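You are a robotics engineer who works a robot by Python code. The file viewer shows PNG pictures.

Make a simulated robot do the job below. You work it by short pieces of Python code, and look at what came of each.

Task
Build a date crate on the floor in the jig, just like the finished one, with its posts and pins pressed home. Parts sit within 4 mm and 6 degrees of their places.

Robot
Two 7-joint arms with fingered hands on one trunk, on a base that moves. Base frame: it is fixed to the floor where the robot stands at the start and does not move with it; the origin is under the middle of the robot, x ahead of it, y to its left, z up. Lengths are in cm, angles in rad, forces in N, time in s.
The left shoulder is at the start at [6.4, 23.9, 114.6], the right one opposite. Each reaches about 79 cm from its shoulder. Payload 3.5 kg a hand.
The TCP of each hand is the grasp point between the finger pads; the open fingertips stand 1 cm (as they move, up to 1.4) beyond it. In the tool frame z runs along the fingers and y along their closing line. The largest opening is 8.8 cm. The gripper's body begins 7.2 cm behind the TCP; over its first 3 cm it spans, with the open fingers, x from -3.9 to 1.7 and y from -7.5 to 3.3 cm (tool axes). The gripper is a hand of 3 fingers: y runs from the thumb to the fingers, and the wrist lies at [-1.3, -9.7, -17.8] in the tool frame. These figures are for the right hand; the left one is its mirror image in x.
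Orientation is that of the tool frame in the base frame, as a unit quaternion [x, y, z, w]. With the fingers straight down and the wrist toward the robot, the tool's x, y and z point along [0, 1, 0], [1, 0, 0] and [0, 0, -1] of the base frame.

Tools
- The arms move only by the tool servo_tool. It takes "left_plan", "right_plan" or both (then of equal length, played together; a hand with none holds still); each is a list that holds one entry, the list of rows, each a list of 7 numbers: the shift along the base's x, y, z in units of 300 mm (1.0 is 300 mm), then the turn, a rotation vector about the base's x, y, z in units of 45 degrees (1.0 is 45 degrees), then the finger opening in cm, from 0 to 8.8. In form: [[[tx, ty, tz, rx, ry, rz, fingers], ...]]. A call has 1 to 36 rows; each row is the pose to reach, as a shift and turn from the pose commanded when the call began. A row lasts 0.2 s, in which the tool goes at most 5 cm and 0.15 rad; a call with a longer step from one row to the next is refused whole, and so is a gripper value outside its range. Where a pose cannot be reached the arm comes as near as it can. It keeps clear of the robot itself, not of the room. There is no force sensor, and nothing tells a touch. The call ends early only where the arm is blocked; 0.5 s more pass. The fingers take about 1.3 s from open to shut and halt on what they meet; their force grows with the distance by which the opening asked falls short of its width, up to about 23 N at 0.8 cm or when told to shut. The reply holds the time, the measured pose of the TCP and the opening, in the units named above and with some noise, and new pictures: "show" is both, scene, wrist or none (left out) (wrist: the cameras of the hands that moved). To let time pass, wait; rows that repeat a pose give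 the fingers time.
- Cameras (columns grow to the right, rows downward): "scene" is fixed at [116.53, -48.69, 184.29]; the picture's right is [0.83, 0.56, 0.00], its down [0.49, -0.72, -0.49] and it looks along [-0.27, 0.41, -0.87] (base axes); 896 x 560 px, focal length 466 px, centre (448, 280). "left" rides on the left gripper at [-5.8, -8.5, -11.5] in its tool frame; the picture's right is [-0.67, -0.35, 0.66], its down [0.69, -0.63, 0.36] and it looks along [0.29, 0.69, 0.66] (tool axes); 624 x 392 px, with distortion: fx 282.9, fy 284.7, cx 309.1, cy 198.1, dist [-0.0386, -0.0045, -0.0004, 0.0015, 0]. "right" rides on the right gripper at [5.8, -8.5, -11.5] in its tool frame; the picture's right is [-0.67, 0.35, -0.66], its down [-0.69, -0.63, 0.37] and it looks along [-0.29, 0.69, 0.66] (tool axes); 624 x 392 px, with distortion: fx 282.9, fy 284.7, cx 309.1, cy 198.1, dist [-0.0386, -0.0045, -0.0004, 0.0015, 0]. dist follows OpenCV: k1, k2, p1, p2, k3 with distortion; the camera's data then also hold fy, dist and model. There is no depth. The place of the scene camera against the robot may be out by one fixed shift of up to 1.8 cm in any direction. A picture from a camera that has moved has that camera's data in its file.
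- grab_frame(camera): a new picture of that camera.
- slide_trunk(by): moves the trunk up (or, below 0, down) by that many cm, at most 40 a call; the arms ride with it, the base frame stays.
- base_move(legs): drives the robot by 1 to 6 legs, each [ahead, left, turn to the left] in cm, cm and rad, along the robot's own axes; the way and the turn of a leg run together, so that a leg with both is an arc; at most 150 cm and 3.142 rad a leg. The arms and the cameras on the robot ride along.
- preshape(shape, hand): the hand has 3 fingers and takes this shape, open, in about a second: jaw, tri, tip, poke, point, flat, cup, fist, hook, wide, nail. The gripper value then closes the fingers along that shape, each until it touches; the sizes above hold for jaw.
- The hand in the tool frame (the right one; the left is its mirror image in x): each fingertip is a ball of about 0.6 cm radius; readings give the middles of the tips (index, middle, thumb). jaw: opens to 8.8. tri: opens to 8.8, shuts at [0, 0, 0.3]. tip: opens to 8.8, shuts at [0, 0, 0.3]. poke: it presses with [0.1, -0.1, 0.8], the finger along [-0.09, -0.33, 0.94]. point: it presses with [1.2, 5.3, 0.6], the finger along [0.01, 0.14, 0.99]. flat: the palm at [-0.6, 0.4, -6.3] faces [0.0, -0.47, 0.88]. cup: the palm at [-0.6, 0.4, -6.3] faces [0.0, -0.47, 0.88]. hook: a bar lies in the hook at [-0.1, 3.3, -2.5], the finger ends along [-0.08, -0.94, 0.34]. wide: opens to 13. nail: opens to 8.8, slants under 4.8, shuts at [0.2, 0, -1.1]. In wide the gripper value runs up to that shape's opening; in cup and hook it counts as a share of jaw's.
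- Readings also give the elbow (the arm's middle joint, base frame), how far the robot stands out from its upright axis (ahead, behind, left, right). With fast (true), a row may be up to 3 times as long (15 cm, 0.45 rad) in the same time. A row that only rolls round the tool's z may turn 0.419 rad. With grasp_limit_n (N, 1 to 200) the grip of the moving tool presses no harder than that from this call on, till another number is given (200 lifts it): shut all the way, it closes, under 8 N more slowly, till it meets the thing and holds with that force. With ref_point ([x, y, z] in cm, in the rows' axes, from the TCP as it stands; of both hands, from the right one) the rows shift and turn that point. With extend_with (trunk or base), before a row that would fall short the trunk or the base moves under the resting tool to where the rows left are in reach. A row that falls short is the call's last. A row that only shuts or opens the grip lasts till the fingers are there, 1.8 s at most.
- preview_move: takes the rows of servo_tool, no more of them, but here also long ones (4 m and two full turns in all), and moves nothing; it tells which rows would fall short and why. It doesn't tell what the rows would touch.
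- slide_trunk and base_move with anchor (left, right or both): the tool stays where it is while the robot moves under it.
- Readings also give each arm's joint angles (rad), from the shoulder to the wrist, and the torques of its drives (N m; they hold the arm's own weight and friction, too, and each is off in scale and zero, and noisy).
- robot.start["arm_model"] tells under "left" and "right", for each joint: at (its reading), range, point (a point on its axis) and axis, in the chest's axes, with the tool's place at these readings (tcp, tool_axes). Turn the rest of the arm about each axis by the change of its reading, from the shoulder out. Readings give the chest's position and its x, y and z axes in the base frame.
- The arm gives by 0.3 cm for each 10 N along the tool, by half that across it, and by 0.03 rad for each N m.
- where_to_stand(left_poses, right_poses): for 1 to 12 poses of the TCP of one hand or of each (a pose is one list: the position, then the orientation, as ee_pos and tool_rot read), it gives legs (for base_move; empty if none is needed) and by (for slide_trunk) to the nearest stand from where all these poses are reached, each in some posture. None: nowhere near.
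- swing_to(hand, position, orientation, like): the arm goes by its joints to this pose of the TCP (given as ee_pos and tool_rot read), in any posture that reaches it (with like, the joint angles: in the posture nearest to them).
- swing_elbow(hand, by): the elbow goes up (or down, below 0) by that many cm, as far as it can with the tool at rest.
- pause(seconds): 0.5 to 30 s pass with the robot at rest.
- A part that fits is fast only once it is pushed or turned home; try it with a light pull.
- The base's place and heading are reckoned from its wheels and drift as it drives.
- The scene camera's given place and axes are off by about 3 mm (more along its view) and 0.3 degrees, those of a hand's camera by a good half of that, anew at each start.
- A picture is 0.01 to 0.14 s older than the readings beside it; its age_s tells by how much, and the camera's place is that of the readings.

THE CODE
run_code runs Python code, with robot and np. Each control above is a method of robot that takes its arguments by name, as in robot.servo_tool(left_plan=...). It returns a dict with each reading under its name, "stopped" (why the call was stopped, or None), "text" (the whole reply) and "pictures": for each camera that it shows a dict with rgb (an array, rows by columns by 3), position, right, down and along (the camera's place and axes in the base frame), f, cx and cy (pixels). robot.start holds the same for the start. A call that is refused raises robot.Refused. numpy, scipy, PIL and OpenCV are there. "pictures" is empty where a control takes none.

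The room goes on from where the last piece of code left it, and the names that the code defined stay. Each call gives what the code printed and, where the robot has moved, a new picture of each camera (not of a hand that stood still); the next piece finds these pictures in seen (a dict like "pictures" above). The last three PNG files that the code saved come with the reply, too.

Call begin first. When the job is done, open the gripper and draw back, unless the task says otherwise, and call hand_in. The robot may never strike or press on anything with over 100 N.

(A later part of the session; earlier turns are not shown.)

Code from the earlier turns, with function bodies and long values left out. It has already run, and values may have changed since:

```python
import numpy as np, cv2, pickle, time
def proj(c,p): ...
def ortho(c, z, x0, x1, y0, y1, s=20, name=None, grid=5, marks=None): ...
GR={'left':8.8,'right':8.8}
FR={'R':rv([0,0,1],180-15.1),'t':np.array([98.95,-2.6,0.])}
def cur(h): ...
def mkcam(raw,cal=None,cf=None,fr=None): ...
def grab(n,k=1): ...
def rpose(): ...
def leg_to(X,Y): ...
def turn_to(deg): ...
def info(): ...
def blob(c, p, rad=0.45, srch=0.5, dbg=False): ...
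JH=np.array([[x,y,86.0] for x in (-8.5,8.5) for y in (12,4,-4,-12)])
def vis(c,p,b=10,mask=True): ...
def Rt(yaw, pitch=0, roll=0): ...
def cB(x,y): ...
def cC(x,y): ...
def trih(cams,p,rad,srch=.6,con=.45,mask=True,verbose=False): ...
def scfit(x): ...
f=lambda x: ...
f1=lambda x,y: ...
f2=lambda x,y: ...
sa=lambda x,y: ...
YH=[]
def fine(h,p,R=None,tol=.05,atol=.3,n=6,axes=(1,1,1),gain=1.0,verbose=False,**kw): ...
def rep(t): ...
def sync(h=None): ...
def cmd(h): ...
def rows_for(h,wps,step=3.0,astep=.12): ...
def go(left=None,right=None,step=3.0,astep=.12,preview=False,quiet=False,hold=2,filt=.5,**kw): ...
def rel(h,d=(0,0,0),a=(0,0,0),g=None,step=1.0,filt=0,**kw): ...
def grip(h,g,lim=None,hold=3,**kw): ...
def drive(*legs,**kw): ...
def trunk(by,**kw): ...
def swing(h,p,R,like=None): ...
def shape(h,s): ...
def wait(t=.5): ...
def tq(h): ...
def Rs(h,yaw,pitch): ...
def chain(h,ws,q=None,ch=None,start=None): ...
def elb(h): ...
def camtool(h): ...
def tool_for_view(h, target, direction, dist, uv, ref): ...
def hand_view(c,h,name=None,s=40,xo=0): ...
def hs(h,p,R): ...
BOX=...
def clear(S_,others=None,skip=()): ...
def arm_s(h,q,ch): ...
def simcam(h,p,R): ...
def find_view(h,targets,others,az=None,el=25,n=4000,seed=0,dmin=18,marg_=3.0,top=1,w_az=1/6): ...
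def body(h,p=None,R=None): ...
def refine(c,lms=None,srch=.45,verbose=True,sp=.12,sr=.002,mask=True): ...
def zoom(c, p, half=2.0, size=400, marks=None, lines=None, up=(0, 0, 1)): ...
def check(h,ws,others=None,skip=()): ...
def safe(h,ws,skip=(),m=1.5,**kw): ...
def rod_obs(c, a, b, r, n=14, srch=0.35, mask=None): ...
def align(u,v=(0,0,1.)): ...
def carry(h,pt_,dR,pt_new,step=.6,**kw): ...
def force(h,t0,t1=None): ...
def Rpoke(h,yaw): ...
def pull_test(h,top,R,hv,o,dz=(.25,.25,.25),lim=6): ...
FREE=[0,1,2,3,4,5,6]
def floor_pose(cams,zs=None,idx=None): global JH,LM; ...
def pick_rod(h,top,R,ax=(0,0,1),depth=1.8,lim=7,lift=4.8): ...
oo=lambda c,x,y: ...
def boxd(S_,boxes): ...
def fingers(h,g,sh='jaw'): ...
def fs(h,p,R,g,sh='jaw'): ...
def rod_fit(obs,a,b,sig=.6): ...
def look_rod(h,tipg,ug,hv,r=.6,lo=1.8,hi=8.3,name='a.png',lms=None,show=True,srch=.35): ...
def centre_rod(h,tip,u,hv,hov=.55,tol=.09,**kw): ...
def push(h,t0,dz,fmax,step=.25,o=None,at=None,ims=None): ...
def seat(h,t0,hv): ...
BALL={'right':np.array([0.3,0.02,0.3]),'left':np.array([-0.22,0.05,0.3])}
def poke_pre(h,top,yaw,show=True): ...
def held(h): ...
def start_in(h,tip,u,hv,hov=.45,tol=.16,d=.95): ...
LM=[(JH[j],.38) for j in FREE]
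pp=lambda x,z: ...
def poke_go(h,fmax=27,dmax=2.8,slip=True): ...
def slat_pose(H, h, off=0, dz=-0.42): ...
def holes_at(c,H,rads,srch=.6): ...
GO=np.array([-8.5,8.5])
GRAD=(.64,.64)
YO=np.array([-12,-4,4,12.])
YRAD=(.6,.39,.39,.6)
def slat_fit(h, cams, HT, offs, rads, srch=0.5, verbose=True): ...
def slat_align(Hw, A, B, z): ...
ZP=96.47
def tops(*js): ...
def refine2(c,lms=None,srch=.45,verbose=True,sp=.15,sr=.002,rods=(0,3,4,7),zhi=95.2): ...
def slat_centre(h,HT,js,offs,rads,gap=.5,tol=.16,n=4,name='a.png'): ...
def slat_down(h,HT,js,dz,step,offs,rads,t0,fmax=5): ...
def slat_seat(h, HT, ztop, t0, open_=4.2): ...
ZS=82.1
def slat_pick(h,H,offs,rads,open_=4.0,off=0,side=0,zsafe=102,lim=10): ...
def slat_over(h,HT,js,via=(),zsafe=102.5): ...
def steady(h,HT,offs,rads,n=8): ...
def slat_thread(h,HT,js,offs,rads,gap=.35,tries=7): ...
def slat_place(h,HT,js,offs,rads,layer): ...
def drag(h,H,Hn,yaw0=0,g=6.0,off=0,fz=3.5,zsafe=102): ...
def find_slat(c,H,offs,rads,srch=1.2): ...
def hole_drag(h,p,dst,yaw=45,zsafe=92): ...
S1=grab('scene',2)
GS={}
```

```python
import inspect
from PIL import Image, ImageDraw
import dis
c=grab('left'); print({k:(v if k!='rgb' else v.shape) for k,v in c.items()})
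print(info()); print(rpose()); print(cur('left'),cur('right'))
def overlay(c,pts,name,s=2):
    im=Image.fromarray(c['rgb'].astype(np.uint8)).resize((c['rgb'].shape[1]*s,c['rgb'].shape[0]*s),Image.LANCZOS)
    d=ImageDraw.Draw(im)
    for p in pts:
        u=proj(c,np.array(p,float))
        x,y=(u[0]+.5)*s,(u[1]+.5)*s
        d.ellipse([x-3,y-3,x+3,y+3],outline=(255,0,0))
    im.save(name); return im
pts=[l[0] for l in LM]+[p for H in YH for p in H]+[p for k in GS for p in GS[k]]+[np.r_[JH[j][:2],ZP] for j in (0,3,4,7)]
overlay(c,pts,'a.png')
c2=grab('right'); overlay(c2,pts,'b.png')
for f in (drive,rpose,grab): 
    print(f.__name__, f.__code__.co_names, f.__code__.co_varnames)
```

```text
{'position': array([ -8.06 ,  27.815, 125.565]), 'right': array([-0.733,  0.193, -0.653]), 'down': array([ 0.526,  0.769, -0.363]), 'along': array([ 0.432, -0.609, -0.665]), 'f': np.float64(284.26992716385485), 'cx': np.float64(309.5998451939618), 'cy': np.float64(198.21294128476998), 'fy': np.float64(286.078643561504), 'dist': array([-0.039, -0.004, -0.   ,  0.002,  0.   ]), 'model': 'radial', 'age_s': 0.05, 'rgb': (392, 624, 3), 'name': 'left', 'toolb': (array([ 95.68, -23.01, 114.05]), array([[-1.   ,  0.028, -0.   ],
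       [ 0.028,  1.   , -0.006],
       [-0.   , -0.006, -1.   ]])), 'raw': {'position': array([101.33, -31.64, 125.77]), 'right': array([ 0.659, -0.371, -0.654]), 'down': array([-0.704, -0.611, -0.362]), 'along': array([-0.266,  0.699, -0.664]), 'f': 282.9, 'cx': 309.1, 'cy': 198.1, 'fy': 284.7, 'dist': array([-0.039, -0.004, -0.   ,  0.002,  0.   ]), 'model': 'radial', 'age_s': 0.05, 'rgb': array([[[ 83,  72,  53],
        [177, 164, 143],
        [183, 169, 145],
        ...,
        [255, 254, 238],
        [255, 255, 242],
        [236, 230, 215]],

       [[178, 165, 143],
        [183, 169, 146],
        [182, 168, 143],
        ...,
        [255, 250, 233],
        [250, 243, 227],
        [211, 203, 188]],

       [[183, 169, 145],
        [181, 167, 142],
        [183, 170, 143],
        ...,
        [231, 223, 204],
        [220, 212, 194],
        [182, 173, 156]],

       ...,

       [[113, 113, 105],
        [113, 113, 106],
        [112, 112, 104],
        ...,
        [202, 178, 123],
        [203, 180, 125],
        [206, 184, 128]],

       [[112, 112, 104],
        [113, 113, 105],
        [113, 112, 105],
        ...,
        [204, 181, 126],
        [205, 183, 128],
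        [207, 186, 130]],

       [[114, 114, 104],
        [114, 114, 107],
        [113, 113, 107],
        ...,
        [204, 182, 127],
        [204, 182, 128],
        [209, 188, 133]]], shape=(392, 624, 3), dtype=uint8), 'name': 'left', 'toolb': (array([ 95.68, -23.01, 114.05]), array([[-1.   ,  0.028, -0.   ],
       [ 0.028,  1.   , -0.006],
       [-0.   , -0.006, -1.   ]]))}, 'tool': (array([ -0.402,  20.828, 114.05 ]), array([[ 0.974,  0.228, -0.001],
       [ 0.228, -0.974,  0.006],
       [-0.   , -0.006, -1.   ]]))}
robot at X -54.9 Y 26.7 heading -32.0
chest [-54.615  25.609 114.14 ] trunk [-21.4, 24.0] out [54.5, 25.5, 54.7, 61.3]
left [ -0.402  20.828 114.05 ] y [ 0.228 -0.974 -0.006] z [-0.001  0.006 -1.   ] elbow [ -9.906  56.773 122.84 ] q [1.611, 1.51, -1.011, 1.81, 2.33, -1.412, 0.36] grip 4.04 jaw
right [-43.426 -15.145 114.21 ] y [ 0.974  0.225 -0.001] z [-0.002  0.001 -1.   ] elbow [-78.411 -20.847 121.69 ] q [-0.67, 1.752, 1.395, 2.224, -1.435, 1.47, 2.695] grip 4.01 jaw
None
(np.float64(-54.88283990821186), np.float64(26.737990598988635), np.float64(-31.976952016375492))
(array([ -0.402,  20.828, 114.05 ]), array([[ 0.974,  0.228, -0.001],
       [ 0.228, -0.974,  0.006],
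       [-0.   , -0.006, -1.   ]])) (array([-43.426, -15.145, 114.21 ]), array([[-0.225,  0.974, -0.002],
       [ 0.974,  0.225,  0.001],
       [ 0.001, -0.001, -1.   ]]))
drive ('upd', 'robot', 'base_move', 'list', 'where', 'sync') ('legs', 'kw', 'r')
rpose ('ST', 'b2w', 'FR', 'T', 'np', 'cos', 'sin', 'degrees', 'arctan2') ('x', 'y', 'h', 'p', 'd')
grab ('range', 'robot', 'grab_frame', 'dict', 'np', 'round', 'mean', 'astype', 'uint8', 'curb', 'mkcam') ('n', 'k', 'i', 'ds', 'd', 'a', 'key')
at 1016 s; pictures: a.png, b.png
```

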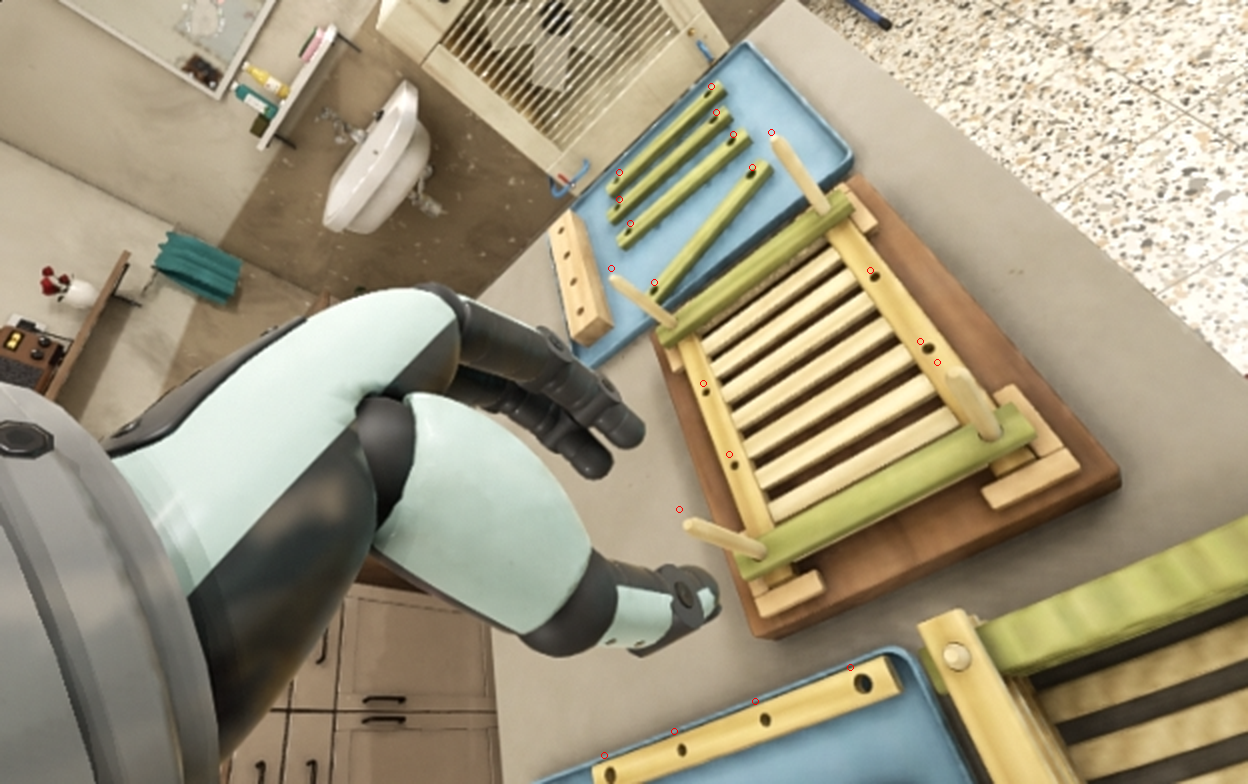

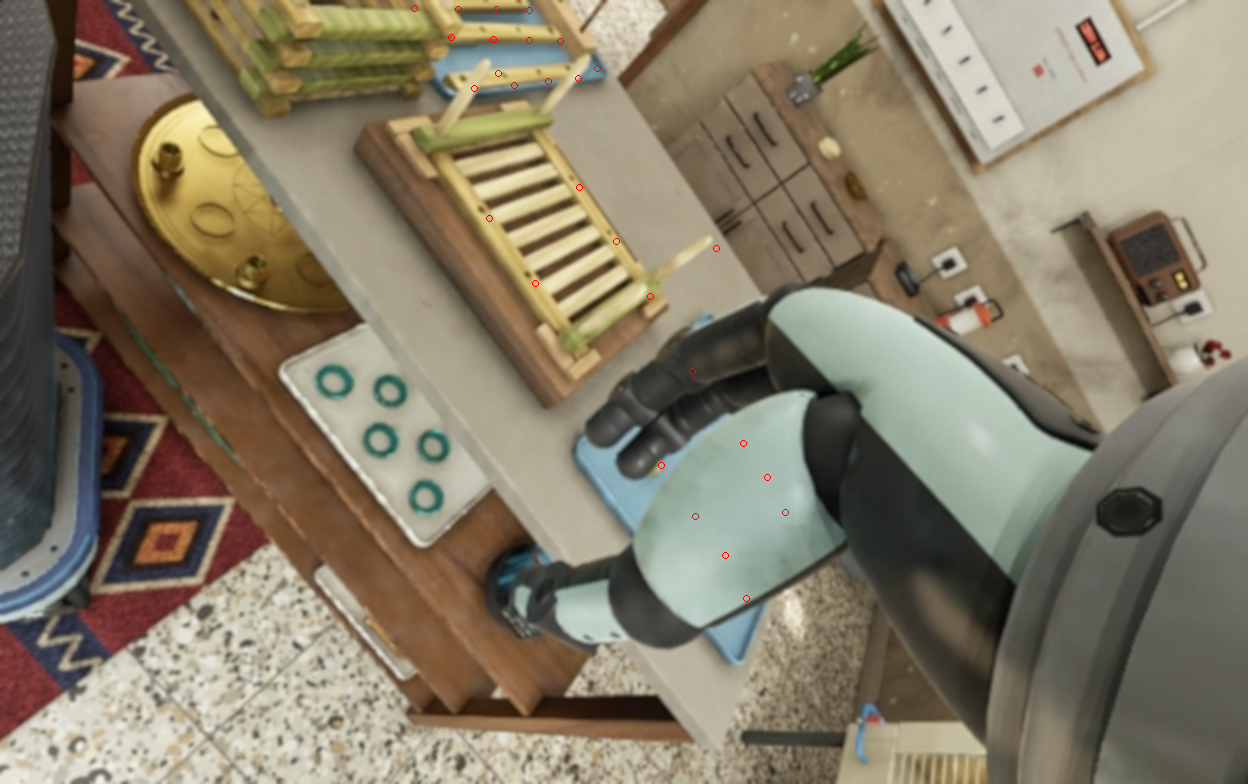

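```python
c=grab('left',3)
for p,r in LM: print(p, blob(c,p,r,1.3))
for p,r in zip(YH[0],YRAD): print(p, blob(c,p,r,1.6))
print(YO,YRAD,GO,GRAD)
print(holes_at(c,YH[0],YRAD,1.6))
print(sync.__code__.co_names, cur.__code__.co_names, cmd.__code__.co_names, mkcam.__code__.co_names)
dis.dis(cmd); dis.dis(sync)
```

```text
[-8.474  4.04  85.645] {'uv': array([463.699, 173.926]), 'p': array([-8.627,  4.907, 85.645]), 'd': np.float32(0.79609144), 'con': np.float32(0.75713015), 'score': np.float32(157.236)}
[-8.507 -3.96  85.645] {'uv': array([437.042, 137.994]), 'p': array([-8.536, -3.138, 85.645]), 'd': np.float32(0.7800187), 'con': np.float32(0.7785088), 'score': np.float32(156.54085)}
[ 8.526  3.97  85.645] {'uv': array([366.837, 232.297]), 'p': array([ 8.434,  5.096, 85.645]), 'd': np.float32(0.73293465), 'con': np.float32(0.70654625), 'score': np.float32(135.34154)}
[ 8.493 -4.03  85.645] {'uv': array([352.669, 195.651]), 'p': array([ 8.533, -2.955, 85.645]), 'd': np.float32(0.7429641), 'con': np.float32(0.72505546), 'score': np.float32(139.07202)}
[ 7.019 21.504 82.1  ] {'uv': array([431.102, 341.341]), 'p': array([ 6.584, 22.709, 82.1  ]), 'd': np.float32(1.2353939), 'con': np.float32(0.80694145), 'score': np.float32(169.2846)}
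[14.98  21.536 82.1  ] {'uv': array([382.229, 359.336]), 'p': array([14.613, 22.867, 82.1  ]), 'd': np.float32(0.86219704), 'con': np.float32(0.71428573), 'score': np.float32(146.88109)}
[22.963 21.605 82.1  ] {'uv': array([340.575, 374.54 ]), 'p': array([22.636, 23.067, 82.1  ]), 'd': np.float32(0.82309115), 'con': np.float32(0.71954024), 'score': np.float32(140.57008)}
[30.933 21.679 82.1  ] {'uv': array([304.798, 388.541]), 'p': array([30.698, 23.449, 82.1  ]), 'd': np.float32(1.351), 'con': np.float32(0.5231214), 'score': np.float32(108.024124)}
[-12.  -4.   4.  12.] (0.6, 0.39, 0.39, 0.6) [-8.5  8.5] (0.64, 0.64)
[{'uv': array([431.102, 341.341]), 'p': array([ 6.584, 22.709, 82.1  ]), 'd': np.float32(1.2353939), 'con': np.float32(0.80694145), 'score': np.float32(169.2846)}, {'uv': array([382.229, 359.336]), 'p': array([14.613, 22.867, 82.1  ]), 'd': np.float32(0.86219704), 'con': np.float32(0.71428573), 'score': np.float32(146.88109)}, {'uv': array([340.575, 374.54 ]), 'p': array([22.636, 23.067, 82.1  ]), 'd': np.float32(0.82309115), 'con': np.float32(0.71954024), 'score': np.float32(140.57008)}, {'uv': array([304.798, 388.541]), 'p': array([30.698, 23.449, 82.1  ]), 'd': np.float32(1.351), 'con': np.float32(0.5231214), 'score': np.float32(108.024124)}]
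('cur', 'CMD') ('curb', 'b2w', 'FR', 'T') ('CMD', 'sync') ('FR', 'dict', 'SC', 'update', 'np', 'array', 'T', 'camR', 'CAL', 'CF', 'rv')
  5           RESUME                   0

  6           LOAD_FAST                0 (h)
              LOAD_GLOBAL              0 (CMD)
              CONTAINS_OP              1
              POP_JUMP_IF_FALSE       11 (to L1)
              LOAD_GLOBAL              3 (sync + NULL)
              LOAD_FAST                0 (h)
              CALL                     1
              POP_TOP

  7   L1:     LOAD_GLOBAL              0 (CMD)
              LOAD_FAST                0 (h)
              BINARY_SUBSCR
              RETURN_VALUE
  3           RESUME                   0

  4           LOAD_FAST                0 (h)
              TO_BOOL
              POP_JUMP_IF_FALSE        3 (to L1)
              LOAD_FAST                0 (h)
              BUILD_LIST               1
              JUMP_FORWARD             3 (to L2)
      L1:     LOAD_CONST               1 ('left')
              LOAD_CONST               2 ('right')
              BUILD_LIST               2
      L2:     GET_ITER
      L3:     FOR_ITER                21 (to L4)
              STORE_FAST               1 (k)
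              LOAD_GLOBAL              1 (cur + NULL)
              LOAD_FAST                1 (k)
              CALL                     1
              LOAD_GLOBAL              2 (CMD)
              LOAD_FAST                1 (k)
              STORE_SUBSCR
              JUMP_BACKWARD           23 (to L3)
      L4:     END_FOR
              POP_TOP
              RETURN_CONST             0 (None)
at 1016 s; pictures: none, as the robot has not moved
```

```python
from scipy.optimize import least_squares
def Rz3(a): 
    return np.array([[np.cos(a),-np.sin(a),0],[np.sin(a),np.cos(a),0],[0,0,1.]])
def reloc(cams,lms,srch=1.4,apply=True,con=0.5):
    obs=[]
    for c in cams:
        for p,r in lms:
            p=np.array(p,float)
            try:
                if not vis(c,p): continue
                b=blob(c,p,r,srch)
            except Exception as e: continue
            if b is None or b['con']<con: continue
            obs.append((c,p,b['uv']))
    def res(x):
        o=[]
        for c,p,uv in obs:
            a=Rz3(x[2])@p+np.array([x[0],x[1],0])
            o+=list(np.array(proj(c,a))[:2]-uv)
        return np.array(o)
    s=least_squares(res,[0,0,0],loss='soft_l1',f_scale=0.7)
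    r=res(s.x).reshape(-1,2)
    for (c,p,uv),e in zip(obs,r): print(c['name'],p.round(1),e.round(1))
    print('fit',s.x[:2],np.degrees(s.x[2]),'n',len(obs))
    if apply:
        R=FR['R'].copy(); FR['t']=FR['t']+R@np.array([s.x[0],s.x[1],0]); FR['R']=R@Rz3(s.x[2]); sync()
    return s.x
lms=list(LM)+[(p,r) for p,r in zip(YH[0][:3],YRAD)]+[(p,0.62) for k in GS for p in GS[k]]
x=reloc([c],lms)
c=grab('left',3); x=reloc([c],lms,srch=0.5,apply=False)
c2=grab('right',3); x=reloc([c2],lms,srch=0.6,apply=False)
info()
```

```text
left [-8.5  4.  85.6] [-0.3  0. ]
left [-8.5 -4.  85.6] [-0.2  0.3]
left [ 8.5  4.  85.6] [0.2 0.1]
left [ 8.5 -4.  85.6] [0.2 0.3]
left [ 7.  21.5 82.1] [-0.2 -0.6]
left [23.  21.6 82.1] [ 0.5 -0.5]
left [ -4.9 -28.9  82.1] [0.1 0.2]
left [ 11.3 -23.9  82.1] [0.2 0.2]
left [ -5.2 -36.4  82.1] [0.1 0.2]
left [ 11.8 -36.6  82.1] [0.2 0.3]
left [ -4.9 -42.7  82.1] [0.2 0.1]
left [ 12.1 -42.9  82.1] [0.2 0.4]
left [ -6.2 -48.3  82.1] [ 0.3 -0. ]
fit [-0.051  1.006] 1.038582254266999 n 13
left [-8.5  4.  85.6] [-0.3  0. ]
left [-8.5 -4.  85.6] [-0.2  0.3]
left [ 8.5  4.  85.6] [0.2 0.1]
left [ 8.5 -4.  85.6] [0.2 0.3]
left [ 7.  21.5 82.1] [-0.2 -0.6]
left [23.  21.6 82.1] [ 0.5 -0.5]
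left [ -4.9 -28.9  82.1] [0.1 0.2]
left [ 11.3 -23.9  82.1] [0.2 0.2]
left [ -5.2 -36.4  82.1] [0.1 0.2]
left [ 11.8 -36.6  82.1] [0.2 0.3]
left [ -4.9 -42.7  82.1] [0.2 0.1]
left [ 12.1 -42.9  82.1] [0.2 0.4]
left [ -6.2 -48.3  82.1] [ 0.3 -0. ]
fit [ 0. -0.] 6.961059420093396e-05 n 13
fit [0. 0.] 0.0 n 0
robot at X -54.4 Y 26.7 heading -33.0
chest [-54.109  25.587 114.14 ] trunk [-21.4, 24.0] out [54.5, 25.5, 54.7, 61.3]
left [  0.009  19.825 114.05 ] y [ 0.211 -0.978 -0.006] z [-0.001  0.006 -1.   ] elbow [ -8.842  55.936 122.84 ] q [1.611, 1.51, -1.011, 1.81, 2.33, -1.412, 0.36] grip 4.04 jaw
right [-43.66  -15.362 114.21 ] y [ 0.978  0.208 -0.001] z [-0.002  0.001 -1.   ] elbow [-78.743 -20.43  121.69 ] q [-0.67, 1.752, 1.395, 2.224, -1.435, 1.47, 2.695] grip 4.01 jaw
at 1016 s; pictures: none, as the robot has not moved
```

```python
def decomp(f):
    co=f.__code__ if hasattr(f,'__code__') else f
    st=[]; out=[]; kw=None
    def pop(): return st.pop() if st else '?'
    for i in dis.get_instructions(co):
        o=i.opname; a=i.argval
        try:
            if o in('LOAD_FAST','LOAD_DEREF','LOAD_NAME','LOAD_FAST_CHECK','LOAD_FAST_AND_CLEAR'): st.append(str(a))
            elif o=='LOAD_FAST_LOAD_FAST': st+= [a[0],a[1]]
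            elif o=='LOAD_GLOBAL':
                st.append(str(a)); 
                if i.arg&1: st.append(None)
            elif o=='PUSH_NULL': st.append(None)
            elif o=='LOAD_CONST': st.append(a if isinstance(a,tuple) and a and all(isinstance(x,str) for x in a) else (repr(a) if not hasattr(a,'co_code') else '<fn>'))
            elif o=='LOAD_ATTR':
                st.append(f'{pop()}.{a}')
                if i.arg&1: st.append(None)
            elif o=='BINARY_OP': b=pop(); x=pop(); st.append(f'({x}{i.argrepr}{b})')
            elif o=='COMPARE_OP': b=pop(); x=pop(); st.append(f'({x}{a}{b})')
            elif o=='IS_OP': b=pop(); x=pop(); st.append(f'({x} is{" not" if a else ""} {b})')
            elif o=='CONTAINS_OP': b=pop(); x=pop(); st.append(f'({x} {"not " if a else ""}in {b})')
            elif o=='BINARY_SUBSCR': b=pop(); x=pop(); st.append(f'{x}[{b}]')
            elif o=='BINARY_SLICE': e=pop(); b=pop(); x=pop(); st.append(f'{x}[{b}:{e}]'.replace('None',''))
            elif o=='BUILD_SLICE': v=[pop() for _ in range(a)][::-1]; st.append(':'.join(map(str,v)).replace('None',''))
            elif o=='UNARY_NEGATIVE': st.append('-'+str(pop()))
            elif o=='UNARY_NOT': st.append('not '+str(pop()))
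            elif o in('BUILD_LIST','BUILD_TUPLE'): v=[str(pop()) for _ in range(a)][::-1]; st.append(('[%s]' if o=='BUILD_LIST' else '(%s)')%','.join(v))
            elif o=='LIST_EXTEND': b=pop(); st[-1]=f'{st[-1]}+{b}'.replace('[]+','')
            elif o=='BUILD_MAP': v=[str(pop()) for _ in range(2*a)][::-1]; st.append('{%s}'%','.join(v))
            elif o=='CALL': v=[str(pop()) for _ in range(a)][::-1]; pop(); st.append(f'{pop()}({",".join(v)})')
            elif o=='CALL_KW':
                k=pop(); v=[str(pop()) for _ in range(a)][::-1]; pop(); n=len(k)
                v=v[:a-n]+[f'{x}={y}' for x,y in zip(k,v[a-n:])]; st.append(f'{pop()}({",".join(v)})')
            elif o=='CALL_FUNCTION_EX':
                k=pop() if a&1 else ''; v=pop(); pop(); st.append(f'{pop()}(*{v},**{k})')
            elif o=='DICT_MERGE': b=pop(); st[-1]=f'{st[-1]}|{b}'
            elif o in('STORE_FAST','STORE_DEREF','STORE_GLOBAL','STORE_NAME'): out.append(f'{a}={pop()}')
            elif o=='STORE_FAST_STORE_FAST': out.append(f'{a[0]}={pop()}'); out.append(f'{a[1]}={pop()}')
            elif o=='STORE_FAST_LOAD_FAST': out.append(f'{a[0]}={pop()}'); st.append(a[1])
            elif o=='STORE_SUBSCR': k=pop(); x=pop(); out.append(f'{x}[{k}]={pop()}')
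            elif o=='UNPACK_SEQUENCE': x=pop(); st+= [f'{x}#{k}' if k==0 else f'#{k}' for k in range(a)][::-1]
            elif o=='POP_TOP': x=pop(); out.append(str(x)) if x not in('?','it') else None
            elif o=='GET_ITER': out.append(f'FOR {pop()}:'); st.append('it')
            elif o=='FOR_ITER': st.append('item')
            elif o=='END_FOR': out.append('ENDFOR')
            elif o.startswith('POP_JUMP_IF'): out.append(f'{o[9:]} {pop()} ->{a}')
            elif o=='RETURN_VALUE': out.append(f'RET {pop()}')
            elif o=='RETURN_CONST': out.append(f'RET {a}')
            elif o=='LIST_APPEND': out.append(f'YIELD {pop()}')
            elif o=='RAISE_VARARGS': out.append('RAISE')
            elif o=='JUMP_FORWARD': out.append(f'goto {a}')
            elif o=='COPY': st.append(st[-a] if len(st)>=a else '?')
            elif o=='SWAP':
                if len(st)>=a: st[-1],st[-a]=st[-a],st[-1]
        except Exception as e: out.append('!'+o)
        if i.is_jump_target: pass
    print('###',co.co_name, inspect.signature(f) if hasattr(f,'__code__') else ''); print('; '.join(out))
for f in (slat_pose,slat_fit,slat_align,slat_pick,slat_over,slat_thread,slat_seat,slat_place,hole_drag,find_view,safe,check,go,tops,floor_pose,refine2): decomp(f)
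```

```text
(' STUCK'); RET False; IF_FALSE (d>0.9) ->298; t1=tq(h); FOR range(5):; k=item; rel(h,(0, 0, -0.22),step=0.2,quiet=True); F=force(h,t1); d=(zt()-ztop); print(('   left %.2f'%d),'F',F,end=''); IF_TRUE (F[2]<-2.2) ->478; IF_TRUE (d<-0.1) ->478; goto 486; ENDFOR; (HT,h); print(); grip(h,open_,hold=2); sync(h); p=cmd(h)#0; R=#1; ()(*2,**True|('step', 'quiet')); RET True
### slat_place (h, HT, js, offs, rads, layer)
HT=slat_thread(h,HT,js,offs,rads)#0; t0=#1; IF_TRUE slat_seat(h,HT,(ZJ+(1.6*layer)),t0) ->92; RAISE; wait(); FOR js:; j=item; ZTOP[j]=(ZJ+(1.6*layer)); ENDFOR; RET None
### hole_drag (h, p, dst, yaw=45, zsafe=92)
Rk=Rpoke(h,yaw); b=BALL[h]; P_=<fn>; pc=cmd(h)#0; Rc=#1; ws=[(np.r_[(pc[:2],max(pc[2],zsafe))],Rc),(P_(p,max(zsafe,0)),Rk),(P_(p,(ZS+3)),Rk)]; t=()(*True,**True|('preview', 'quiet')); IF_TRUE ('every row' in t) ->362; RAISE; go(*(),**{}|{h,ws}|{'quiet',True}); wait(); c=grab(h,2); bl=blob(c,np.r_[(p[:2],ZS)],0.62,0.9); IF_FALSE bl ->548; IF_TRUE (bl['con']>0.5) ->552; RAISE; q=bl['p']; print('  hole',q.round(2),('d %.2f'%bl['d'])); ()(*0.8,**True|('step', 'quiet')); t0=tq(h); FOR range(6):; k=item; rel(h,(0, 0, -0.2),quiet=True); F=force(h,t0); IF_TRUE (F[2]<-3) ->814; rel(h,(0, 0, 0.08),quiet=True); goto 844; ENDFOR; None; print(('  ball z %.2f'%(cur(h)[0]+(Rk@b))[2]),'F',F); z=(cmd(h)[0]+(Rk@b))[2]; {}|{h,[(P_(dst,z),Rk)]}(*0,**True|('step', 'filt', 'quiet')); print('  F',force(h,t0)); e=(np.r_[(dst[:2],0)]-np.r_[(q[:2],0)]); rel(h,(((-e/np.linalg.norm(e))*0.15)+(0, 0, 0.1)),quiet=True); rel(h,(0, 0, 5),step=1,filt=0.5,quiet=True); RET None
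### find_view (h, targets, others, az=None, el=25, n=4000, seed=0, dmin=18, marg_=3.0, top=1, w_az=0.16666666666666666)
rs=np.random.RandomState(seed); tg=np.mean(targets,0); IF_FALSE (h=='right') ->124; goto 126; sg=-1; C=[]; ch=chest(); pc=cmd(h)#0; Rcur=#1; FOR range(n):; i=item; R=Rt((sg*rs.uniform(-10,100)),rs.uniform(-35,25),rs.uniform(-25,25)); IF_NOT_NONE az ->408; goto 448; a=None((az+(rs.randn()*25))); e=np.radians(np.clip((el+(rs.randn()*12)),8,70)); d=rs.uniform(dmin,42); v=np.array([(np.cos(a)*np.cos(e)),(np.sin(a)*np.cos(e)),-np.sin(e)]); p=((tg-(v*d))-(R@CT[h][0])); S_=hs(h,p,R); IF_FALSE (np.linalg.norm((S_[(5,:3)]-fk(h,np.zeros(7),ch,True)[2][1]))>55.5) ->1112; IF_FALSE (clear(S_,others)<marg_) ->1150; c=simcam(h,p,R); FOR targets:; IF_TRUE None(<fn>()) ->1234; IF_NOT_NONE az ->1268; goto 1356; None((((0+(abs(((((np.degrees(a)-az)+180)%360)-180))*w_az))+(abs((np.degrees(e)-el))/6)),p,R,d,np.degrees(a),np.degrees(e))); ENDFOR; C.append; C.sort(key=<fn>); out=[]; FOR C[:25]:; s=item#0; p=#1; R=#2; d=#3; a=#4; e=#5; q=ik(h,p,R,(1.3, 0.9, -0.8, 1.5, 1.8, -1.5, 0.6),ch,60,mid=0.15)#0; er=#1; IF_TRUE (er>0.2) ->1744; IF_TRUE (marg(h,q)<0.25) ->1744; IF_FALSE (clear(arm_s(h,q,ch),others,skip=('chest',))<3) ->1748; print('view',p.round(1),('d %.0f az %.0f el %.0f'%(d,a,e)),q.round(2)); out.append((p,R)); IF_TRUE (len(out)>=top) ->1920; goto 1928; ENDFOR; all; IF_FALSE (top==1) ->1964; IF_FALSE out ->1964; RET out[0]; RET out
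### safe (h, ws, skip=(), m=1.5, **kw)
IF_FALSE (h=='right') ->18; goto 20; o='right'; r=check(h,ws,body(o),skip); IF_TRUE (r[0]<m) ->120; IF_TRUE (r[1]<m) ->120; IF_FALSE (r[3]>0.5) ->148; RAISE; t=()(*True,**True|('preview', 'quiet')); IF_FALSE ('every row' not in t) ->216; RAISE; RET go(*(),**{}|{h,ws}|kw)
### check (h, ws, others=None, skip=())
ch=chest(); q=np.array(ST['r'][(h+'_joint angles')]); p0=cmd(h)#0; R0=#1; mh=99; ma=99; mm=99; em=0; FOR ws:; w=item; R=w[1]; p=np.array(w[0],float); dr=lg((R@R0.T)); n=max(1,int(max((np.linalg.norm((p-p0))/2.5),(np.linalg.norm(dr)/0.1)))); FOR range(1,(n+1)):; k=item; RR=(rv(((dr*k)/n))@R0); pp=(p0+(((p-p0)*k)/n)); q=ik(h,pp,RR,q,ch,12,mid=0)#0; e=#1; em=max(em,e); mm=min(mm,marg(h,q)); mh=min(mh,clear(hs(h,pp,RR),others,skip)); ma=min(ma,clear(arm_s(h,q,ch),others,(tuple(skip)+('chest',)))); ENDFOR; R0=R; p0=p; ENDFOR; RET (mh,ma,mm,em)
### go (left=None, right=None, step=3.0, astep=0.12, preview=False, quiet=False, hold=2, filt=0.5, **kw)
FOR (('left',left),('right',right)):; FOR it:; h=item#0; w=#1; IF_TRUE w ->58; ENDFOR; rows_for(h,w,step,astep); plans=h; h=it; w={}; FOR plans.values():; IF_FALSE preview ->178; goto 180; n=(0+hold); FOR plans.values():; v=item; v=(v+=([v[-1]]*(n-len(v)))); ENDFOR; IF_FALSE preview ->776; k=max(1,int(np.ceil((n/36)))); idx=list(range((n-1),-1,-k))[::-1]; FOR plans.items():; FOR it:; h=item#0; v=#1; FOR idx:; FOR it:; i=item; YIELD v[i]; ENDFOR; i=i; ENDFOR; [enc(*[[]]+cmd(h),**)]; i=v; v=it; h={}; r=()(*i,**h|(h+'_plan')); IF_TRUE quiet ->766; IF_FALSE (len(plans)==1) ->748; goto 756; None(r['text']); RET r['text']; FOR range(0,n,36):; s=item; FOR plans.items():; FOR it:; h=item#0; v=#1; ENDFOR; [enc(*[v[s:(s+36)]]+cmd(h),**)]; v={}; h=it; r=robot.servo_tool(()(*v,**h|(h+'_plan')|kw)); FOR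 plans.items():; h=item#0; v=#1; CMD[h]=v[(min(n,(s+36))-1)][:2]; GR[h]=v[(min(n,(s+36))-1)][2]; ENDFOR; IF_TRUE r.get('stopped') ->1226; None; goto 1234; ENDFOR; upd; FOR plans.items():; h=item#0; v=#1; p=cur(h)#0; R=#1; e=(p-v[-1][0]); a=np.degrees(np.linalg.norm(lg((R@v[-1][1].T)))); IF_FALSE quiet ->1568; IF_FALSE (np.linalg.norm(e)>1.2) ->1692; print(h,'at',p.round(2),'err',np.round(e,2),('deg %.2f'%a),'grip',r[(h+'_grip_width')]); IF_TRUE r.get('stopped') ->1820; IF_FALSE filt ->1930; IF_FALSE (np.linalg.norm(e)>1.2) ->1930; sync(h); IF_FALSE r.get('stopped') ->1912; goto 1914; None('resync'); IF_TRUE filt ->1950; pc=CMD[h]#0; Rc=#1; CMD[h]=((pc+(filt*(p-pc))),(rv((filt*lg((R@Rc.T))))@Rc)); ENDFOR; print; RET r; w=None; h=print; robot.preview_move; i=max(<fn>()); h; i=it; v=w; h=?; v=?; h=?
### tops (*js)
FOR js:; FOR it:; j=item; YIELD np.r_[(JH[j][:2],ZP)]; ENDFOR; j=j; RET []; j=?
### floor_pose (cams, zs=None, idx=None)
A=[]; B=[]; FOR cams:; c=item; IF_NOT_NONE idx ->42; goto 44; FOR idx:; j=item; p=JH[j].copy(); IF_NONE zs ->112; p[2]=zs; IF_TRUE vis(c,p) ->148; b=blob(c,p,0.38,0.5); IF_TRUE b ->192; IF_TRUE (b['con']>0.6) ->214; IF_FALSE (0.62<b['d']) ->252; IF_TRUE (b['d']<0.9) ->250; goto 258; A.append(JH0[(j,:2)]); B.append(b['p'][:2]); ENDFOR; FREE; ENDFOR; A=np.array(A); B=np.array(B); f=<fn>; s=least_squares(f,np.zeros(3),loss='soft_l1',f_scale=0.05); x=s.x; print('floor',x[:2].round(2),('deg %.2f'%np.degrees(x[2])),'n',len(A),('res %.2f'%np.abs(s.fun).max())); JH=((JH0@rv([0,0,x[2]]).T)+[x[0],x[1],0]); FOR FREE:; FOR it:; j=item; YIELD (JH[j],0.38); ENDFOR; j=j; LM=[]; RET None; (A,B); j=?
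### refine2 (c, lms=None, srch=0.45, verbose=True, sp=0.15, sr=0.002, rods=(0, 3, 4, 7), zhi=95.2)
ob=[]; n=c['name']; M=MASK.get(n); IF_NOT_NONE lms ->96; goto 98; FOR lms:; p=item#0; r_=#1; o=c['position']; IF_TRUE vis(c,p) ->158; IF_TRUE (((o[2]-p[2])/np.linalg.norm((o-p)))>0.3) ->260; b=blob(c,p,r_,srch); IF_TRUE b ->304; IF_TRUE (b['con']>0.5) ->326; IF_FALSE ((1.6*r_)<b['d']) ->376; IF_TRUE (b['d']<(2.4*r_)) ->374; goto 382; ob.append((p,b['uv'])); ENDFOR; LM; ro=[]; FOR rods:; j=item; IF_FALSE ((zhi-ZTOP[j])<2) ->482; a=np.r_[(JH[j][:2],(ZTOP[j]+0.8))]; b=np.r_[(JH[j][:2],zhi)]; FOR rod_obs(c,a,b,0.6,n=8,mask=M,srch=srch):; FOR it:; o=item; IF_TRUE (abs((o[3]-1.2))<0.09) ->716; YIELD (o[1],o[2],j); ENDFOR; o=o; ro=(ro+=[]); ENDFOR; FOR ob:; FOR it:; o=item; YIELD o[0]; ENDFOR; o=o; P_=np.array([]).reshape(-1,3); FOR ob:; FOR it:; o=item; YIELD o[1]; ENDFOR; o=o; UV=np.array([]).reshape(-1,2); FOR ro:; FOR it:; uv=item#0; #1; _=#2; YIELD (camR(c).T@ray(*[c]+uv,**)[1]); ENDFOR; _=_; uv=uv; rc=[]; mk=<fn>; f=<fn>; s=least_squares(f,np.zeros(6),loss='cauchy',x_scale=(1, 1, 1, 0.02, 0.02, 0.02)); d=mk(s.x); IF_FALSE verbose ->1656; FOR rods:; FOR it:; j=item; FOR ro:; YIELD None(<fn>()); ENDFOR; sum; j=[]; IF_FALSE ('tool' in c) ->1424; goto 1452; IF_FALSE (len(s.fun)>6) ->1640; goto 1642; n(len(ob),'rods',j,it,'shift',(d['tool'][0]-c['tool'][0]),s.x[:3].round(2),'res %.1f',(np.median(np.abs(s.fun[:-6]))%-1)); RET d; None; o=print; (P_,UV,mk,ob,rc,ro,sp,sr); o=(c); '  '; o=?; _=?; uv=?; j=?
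at 1016 s; pictures: none, as the robot has not moved
```

```python
for f in (slat_pose,slat_fit,slat_align,slat_pick,slat_over): decomp(f)
```

```text
### slat_pose (H, h, off=0, dz=-0.42)
a=(H[-1]-H[0]); ang=np.degrees(np.arctan2(a[1],a[0])); IF_FALSE (h=='right') ->144; goto 146; R=None((90+-90)); c=(((H[0]+H[-1])/2)+((a/np.linalg.norm(a))*off)); IF_FALSE (h=='right') ->292; goto 294; RET ((R-(-0.1@[0.1,0,0])),R)
### slat_fit (h, cams, HT, offs, rads, srch=0.5, verbose=True)
pt=cams[0]['tool']#0; Rt_=#1; HT=np.array(HT); FOR range(2):; it=item; Hw=((HT@Rt_.T)+pt); ob=[]; FOR enumerate(cams):; ci=item#0; c=#1; FOR enumerate(holes_at(c,Hw,rads,srch)):; k=item#0; b=#1; IF_NOT_NONE b ->246; IF_FALSE (c['name'] in MASKS) ->464; IF_FALSE MASKS[c['name']][(int(np.clip(b['uv'][1],0,391)),int(np.clip(b['uv'][0],0,623)))] ->464; ob.append((ci,k,b['uv'])); ENDFOR; ENDFOR; IF_FALSE (it==0) ->654; c0=((HT[0]+HT[-1])/2); a0=(HT[-1]-HT[0]); a0=(a0/=np.linalg.norm(a0)); mk=<fn>; f=<fn>; s=least_squares(f,np.zeros(5),loss='soft_l1'); HT=mk(s.x); ENDFOR; (Rt_,cams,mk,ob,pt); IF_FALSE verbose ->1100; FOR ob:; FOR it:; ci=item#0; k=#1; _=#2; YIELD (cams[ci]['name'][0],k); ENDFOR; _=_; k=k; ci=ci; IF_FALSE ob ->1006; goto 1008; None([],'res %.1f',(np.abs(s.fun[:-5]).max()%-1),'ends',HT[0].round(2),HT[-1].round(2)); FOR ob:; FOR it:; o=item; IF_TRUE (o[0]==0) ->1154; YIELD o; ENDFOR; o=o; RET (HT,len([])); (a0,c0,offs); _=print; k=it; ci=?; o=?
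### slat_align (Hw, A, B, z)
c=((Hw[0]+Hw[-1])/2); dR=align((Hw[-1]-Hw[0]),((B-A)*(1, 1, 0))); t=((A+B)/2); t[2]=z; RET (c,dR,t)
### slat_pick (h, H, offs, rads, open_=4.0, off=0, side=0, zsafe=102, lim=10)
H=np.array(H,float); H[(:,2)]=ZS; p=slat_pose(H,h,off,dz=-0.45)#0; R=#1; pc=cmd(h)#0; Rc=#1; ws=[(np.r_[(pc[:2],max(pc[2],zsafe))],Rc,open_),(np.r_[(p[:2],zsafe)],R),((p+(0, 0, 5)),R)]; t=()(*True,**True|('preview', 'quiet')); IF_TRUE ('every row' in t) ->348; RAISE; ()(*3,**True|('step', 'quiet')); wait(); c=grab(h,2); bs=holes_at(c,H,rads,0.8); FOR enumerate(bs):; FOR it:; i=item#0; b=#1; IF_NOT_NONE b ->508; IF_FALSE MASK[h][(int(b['uv'][1]),int(b['uv'][0]))] ->610; YIELD i; ENDFOR; k=[]; i=i; b=b; FOR k:; FOR it:; i=item; YIELD (bs[i]['p']-H[i]); ENDFOR; i=i; D=np.array([]); print('  seen',k,D[(:,:2)].round(2).tolist()); IF_TRUE (len(k)>=1) ->864; RAISE; IF_FALSE (len(k)>=2) ->1202; IF_FALSE ((k[-1]-k[0])>=(len(H)//2)) ->1202; a=(bs[k[-1]]['p']-bs[k[0]]['p']); a=(a/=np.linalg.norm(a)); FOR k:; FOR it:; i=item; YIELD (bs[i]['p']-(a*offs[i])); ENDFOR; i=i; cc=np.mean([],0); H=(cc+(offs[(:,None)]*a)); goto 1242; H=(H+D.mean(0)); p=slat_pose(H,h,off,dz=-0.45)#0; R=#1; p=(p+(R@[0,side,0])); ()(*1,**True|('step', 'quiet')); t0=tq(h); ()(*0.4,**0|('step', 'filt')); F=force(h,t0); print('  F',F,'elbow',elb(h)); IF_TRUE (F[2]>-6) ->1502; RAISE; IF_FALSE (open_>3.3) ->1536; grip(h,2.9,hold=0); grip(h,0,lim=lim,hold=6); IF_FALSE (1.6<ST['r'][(h+'_grip_width')]) ->1616; IF_TRUE (ST['r'][(h+'_grip_width')]<2.7) ->1622; RAISE; None(); RAISE; pt=cur(h)#0; Rt_=#1; HT=((H-pt)@Rt_); HT[(:,1)]=(HT[(:,1)]-=np.interp(0,np.sort(HT[(:,0)]),HT[(np.argsort(HT[(:,0)]),1)])); rel(h,(0, 0, 3),step=0.7,quiet=True); wait(); HT=slat_fit(h,[grab(h,2)],HT,offs,rads,srch=0.8)#0; n=#1; IF_FALSE (n>=1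) ->2004; IF_TRUE (ST['r'][(h+'_grip_width')]>1.6) ->2008; RAISE; RET HT; None; b=None; i=go; go; i=None(); go; i=go
### slat_over (h, HT, js, via=(), zsafe=102.5)
A=tops(*js,**)#0; B=#1; p=cmd(h)#0; R=#1; 2.5(*True,**0|('step', 'astep', 'quiet', 'hold')); p=cmd(h)#0; R=#1; c=slat_align(((HT@R.T)+p),A,B,((ZP+1.6)+2.0))#0; dR=#1; t=#2; pn=(t+(dR@(p-c))); ws=[(np.r_[(pn[:2],zsafe)],(dR@R)),(pn,(dR@R))]; t_=()(*True,**True|('preview', 'quiet')); IF_TRUE ('every row' in t_) ->414; RAISE; ()(*2,**0.07|('step', 'astep')); IF_TRUE (ST['r'][(h+'_grip_width')]>1.6) ->490; RAISE; RET None
at 1016 s; pictures: none, as the robot has not moved
```

```python
for f in (slat_thread,slat_seat,swing,body,clear,Rt,Rpoke,poke_pre,poke_go): decomp(f)
print(BALL,GR)
```

```text
### slat_thread (h, HT, js, offs, rads, gap=0.35, tries=7)
A=tops(*js,**)#0; B=#1; FOR range(tries):; k=item; wait(); H0=refine2(grab(h,2),verbose=(k==0)); H1=dict(H0); H1['rgb']=grab(h)['rgb']; IF_FALSE (k==0) ->224; goto 226; HT=None([H1],([grab('scene')]+[]),HT,offs,rads,srch=0.7,verbose=False)#0; m=#1; Hw=((HT@H1['tool'][1].T)+H1['tool'][0]); e=((Hw[[0,-1]]-[A,B])-[0,0,(1.6+gap)]); print('  err',e.round(2).tolist(),m); IF_TRUE (m>=2) ->444; RAISE; IF_FALSE (np.linalg.norm(e[(:,:2)],axis=1).max()<0.3) ->658; (np.linalg.norm(e[(:,:2)],axis=1).max()<0.3); ok=(np.abs(e[(:,2)]).max()<0.3); c=slat_align(Hw,A,B,((ZP+1.6)+gap))#0; dR=#1; t=#2; IF_FALSE (k>0) ->794; dR=rv((lg(dR)*0.75)); t=(c+((t-c)*0.75)); p=cmd(h)#0; R=#1; po=H1['tool'][0]; pn=(p+((t+(dR@(po-c)))-po)); IF_TRUE ok ->944; 0.6(*0,**True|('step', 'astep', 'filt', 'quiet')); t0=tq(h); 0.45(*0,**True|('step', 'astep', 'filt', 'quiet')); F=force(h,t0); c=grab(h); HT2=slat_fit(h,[c],HT,offs,rads,srch=0.7,verbose=False)#0; m=#1; pt=c['tool']#0; Rr=#1; dz=(HT2-HT)[([0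,-1],2)]; FOR HT[[0,-1]]:; FOR it:; q=item; YIELD zoom(c,(pt+(Rr@q)),2,200,marks=[(pt+(Rr@q))])[0]; ENDFOR; ims=[]; q=q; print('  in: F',F,'ends moved',dz.round(2),m); IF_FALSE (np.abs(dz).max()<0.35) ->1704; IF_FALSE (F[2]>-4) ->1704; rel(h,(0, 0, -1.3),step=0.4,quiet=True); F=force(h,t0); c=grab(h); pt=c['tool']#0; Rr=#1; FOR HT[[0,-1]]:; FOR it:; q=item; YIELD zoom(c,(pt+(Rr@q)),2,200,marks=[(pt+(Rr@q))])[0]; ENDFOR; q=q; ims=(ims+=[]); tile(ims,'b.png',4); print('  F',F); IF_TRUE (F[2]>-4) ->1692; RAISE; {}|{h,[(pn,(dR@R)),((pn-[0,0,(gap+0.85)]),(dR@R))]}; RET (HT,t0); rel(h,(0,0,(gap+1.3)),step=0.5,quiet=True); HT=HT2; ENDFOR; (); RAISE; None; q=go; {}|{h,[(pn,(dR@R))]}; q=()
### slat_seat (h, HT, ztop, t0, open_=4.2)
zt=<fn>; d=(zt()-ztop); IF_FALSE (d>0.9) ->298; s=min(1.5,(d-0.6)); rel(h,(0,0,-s),step=0.5,quiet=True,hold=1); F=force(h,t0); d=(zt()-ztop); print(('   left %.2f'%d),'F',F,end=''); IF_TRUE (F[2]<-5) ->258; IF_FALSE (np.hypot(*F[:2],**)>7) ->282; print(' STUCK'); RET False; IF_FALSE (d>0.9) ->298; t1=tq(h); FOR range(5):; k=item; rel(h,(0, 0, -0.22),step=0.2,quiet=True); F=force(h,t1); d=(zt()-ztop); print(('   left %.2f'%d),'F',F,end=''); IF_TRUE (F[2]<-2.2) ->478; IF_TRUE (d<-0.1) ->478; goto 486; ENDFOR; (HT,h); print(); grip(h,open_,hold=2); sync(h); p=cmd(h)#0; R=#1; ()(*2,**True|('step', 'quiet')); RET True
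### swing (h, p, R, like=None)
FOR w2b(p):; FOR it:; x=item; YIELD float(x); ENDFOR; x=x; a=dict(hand=h,position=[],orientation=Q((FR['R']@R))); IF_NONE like ->200; FOR like:; FOR it:; x=item; YIELD float(x); ENDFOR; x=x; a['like']=[]; r=upd(robot.swing_to(*(),**{}|a)); pp=cur(h)#0; RR=#1; sync(h); print(h,'swung',pp,'err',np.round((pp-p),2),'q',r[(h+'_joint angles')]); RET r; x=?; x=?
### body (h, p=None, R=None)
IF_NOT_NONE p ->34; p=cmd(h)#0; R=#1; ch=chest(); q=ik(h,np.array(p,float),R,ST['r'][(h+'_joint angles')],ch,40)#0; e=#1; RET np.r_[(hs(h,np.array(p,float),R),arm_s(h,q,ch))]
### clear (S_, others=None, skip=())
m=99; FOR BOX.items():; k=item#0; b=#1; IF_FALSE (k in skip) ->70; lo=np.array(b[0::2]); hi=np.array(b[1::2]); d=(np.linalg.norm(np.maximum(np.maximum((lo-S_[(:,:3)]),(S_[(:,:3)]-hi)),0),axis=1)-S_[(:,3)]); m=min(m,d.min()); ENDFOR; IF_NONE others ->648; m=min(m,((np.linalg.norm((S_[(:,None,:3)]-others[(None,:,:3)]),axis=2)-S_[(:,3:4)])-others[(None,:,3)]).min()); RET m
### Rt (yaw, pitch=0, roll=0)
R=Rdown(yaw); IF_TRUE pitch ->50; IF_FALSE roll ->114; RET ((R@rv((1, 0, 0),pitch))@rv((0, 1, 0),roll)); RET R
### Rpoke (h, yaw)
R=Rt(yaw); IF_FALSE (h=='right') ->54; goto 60; f=((1, 1, 1)*(-1, 1, 1)); RET (align((R@f),(0, 0, -1))@R)
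### poke_pre (h, top, yaw, show=True)
IF_FALSE (h=='right') ->18; goto 20; o='right'; IF_FALSE (ST['r'][(h+'_shape')]!='poke') ->128; rel(h,(0, 0, 3),step=2,filt=0.5,quiet=True); shape(h,'poke'); GR[h]=0; Rk=Rpoke(h,yaw); b=BALL[h]; ()(*1.5,**True|('step', 'quiet')); ()(*0.8,**True|('step', 'quiet')); wait(); H1=refine(grab(h,2),verbose=False); bw=(H1['tool'][0]+(H1['tool'][1]@b)); print('ball off',(bw-top).round(2)); IF_FALSE show ->596; O1=refine(grab(o,2),verbose=False); FOR (O1,H1):; FOR it:; c=item; YIELD zoom(c,(top+(0, 0, 0.6)),1.8,360,marks=[top,bw])[0]; ENDFOR; c=c; tile([],'a.png'); RET (bw-top); go; c=None
### poke_go (h, fmax=27, dmax=2.8, slip=True)
t0=tq(h); z0=cmd(h)[0][2]; fp=0; FOR range(int((dmax/0.25))):; k=item; rel(h,(0, 0, -0.25),step=0.125,quiet=True); F=force(h,t0); print(('  z %.2f'%cur(h)[0][2]),F,end=''); IF_TRUE (F[2]<-fmax) ->290; IF_FALSE (np.hypot(*F[:2],**)>10) ->294; goto 390; IF_FALSE slip ->370; IF_FALSE (fp>5) ->370; IF_FALSE (-F[2]<(fp-1.5)) ->370; print(' SLIP',end=''); goto 390; fp=-F[2]; ENDFOR; print(); IF_FALSE (h=='right') ->436; goto 438; c=None('right'); p=cmd(h)#0; R=#1; {}|{h,[([p[0],p[1],z0],R)]}(*True,**0|('step', 'quiet', 'filt')); rel(h,(0, 0, 3),step=1.5,filt=0.5,quiet=True); RET c
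{'right': array([0.3 , 0.02, 0.3 ]), 'left': array([-0.259, -0.038,  0.273])} {'left': 4, 'right': 4}
at 1016 s; pictures: none, as the robot has not moved
```

```python
decomp(simcam); decomp(vis)
c=grab('left')
pt,Rr=c['tool']
im=Image.fromarray(c['rgb']).resize((1248,784)); d=ImageDraw.Draw(im)
for x in np.arange(-16,16.1,2):
    p=pt+Rr@np.array([x,0,-0.45]); u=proj(c,p); print(x,np.round(u[:2]),vis(c,p))
    d.ellipse([2*u[0]-3,2*u[1]-3,2*u[0]+3,2*u[1]+3],outline=(255,0,0)); d.text((2*u[0]+5,2*u[1]),'%d'%x,fill=(255,0,0))
im.save('a.png')
```

```text
### simcam (h, p, R)
t=CT[h]#0; Rc=#1; M=(R@Rc); RET dict(name=h,position=(p+(R@t)),right=M[(:,0)],down=M[(:,1)],along=M[(:,2)],f=282.9,fy=284.7,cx=309.1,cy=198.1,dist=np.array((-0.0386, -0.0045, 0, 0, 0)),rgb=np.zeros((392, 624, 3),np.uint8))
### vis (c, p, b=10, mask=True)
u=proj(c,p)#0; v=#1; H=c['rgb'].shape[:2]#0; Wd=#1; IF_FALSE (b<u) ->98; IF_FALSE (u<(Wd-b)) ->134; goto 102; RET False; IF_FALSE (b<v) ->132; IF_TRUE (v<(H-b)) ->136; RET False; RET False; IF_FALSE mask ->258; IF_FALSE (c['name'] in MASK) ->258; IF_FALSE MASK[c['name']][(int(v),int(u))] ->258; RET False; RET True
-16.0 [586. -13.] False
-14.0 [547.  25.] True
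-12.0 [508.  64.] True
-10.0 [470. 100.] True
-8.0 [435. 135.] True
-6.0 [401. 167.] True
-4.0 [370. 196.] True
-2.0 [341. 224.] True
0.0 [315. 249.] True
2.0 [290. 273.] False
4.0 [267. 294.] False
6.0 [246. 314.] False
8.0 [227. 332.] True
10.0 [209. 349.] True
12.0 [192. 365.] True
14.0 [177. 379.] True
16.0 [163. 392.] False
at 1016 s; pictures: a.png
```

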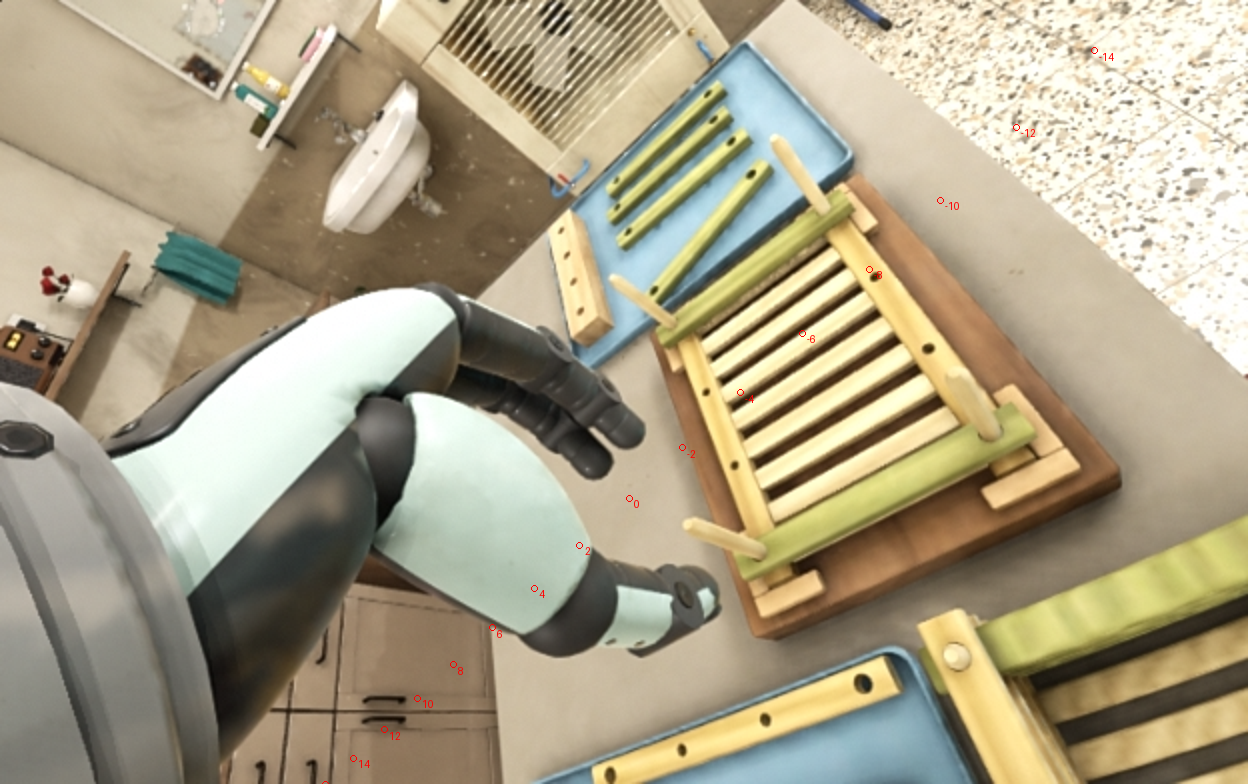

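```python
oth=np.r_[body('left',[8.5,0,99],Rt(0)),body('left',[-8.5,0,99],Rt(0)),body('left',[-8.5,0,88.5],Rt(0))]
BOX['chest']=[-100,-40,-10,60,0,160]
V=find_view('right',tops(0,3,4,7)+[JH[j] for j in FREE],oth,az=75,el=35,top=4,marg_=6,n=6000)
for p,R in V: print(p,R[:,1],R[:,2])
print(check('left',[([21,28.8,102.5],Rt(-90)),([21,28.8,81.7],Rt(-90)),([21,28.8,102.5],Rt(-90)),([15,14,102.5],Rt(-45)),([8.5,0,102.5],Rt(0)),([8.5,0,88.5],Rt(0))],None,skip=('table','jig','chest')))
```

```text
view [-15.  -23.2  96.5] d 41 az 46 el 23 [ 1.05  0.74 -0.31  1.1   2.27 -1.7  -0.09]
view [-14.3 -21.8 101.5] d 41 az 40 el 26 [ 0.9   0.82 -0.24  1.45  2.11 -1.29 -0.08]
[-14.977 -23.195  96.484] [0.887 0.373 0.273] [ 0.069  0.476 -0.877]
[-14.334 -21.794 101.523] [0.853 0.2   0.483] [ 0.355  0.456 -0.816]
(np.float64(4.852860289489754), np.float64(6.214183649442315), np.float64(0.03), np.float64(1.2523318545131514))
at 1016 s; pictures: none, as the robot has not moved
```

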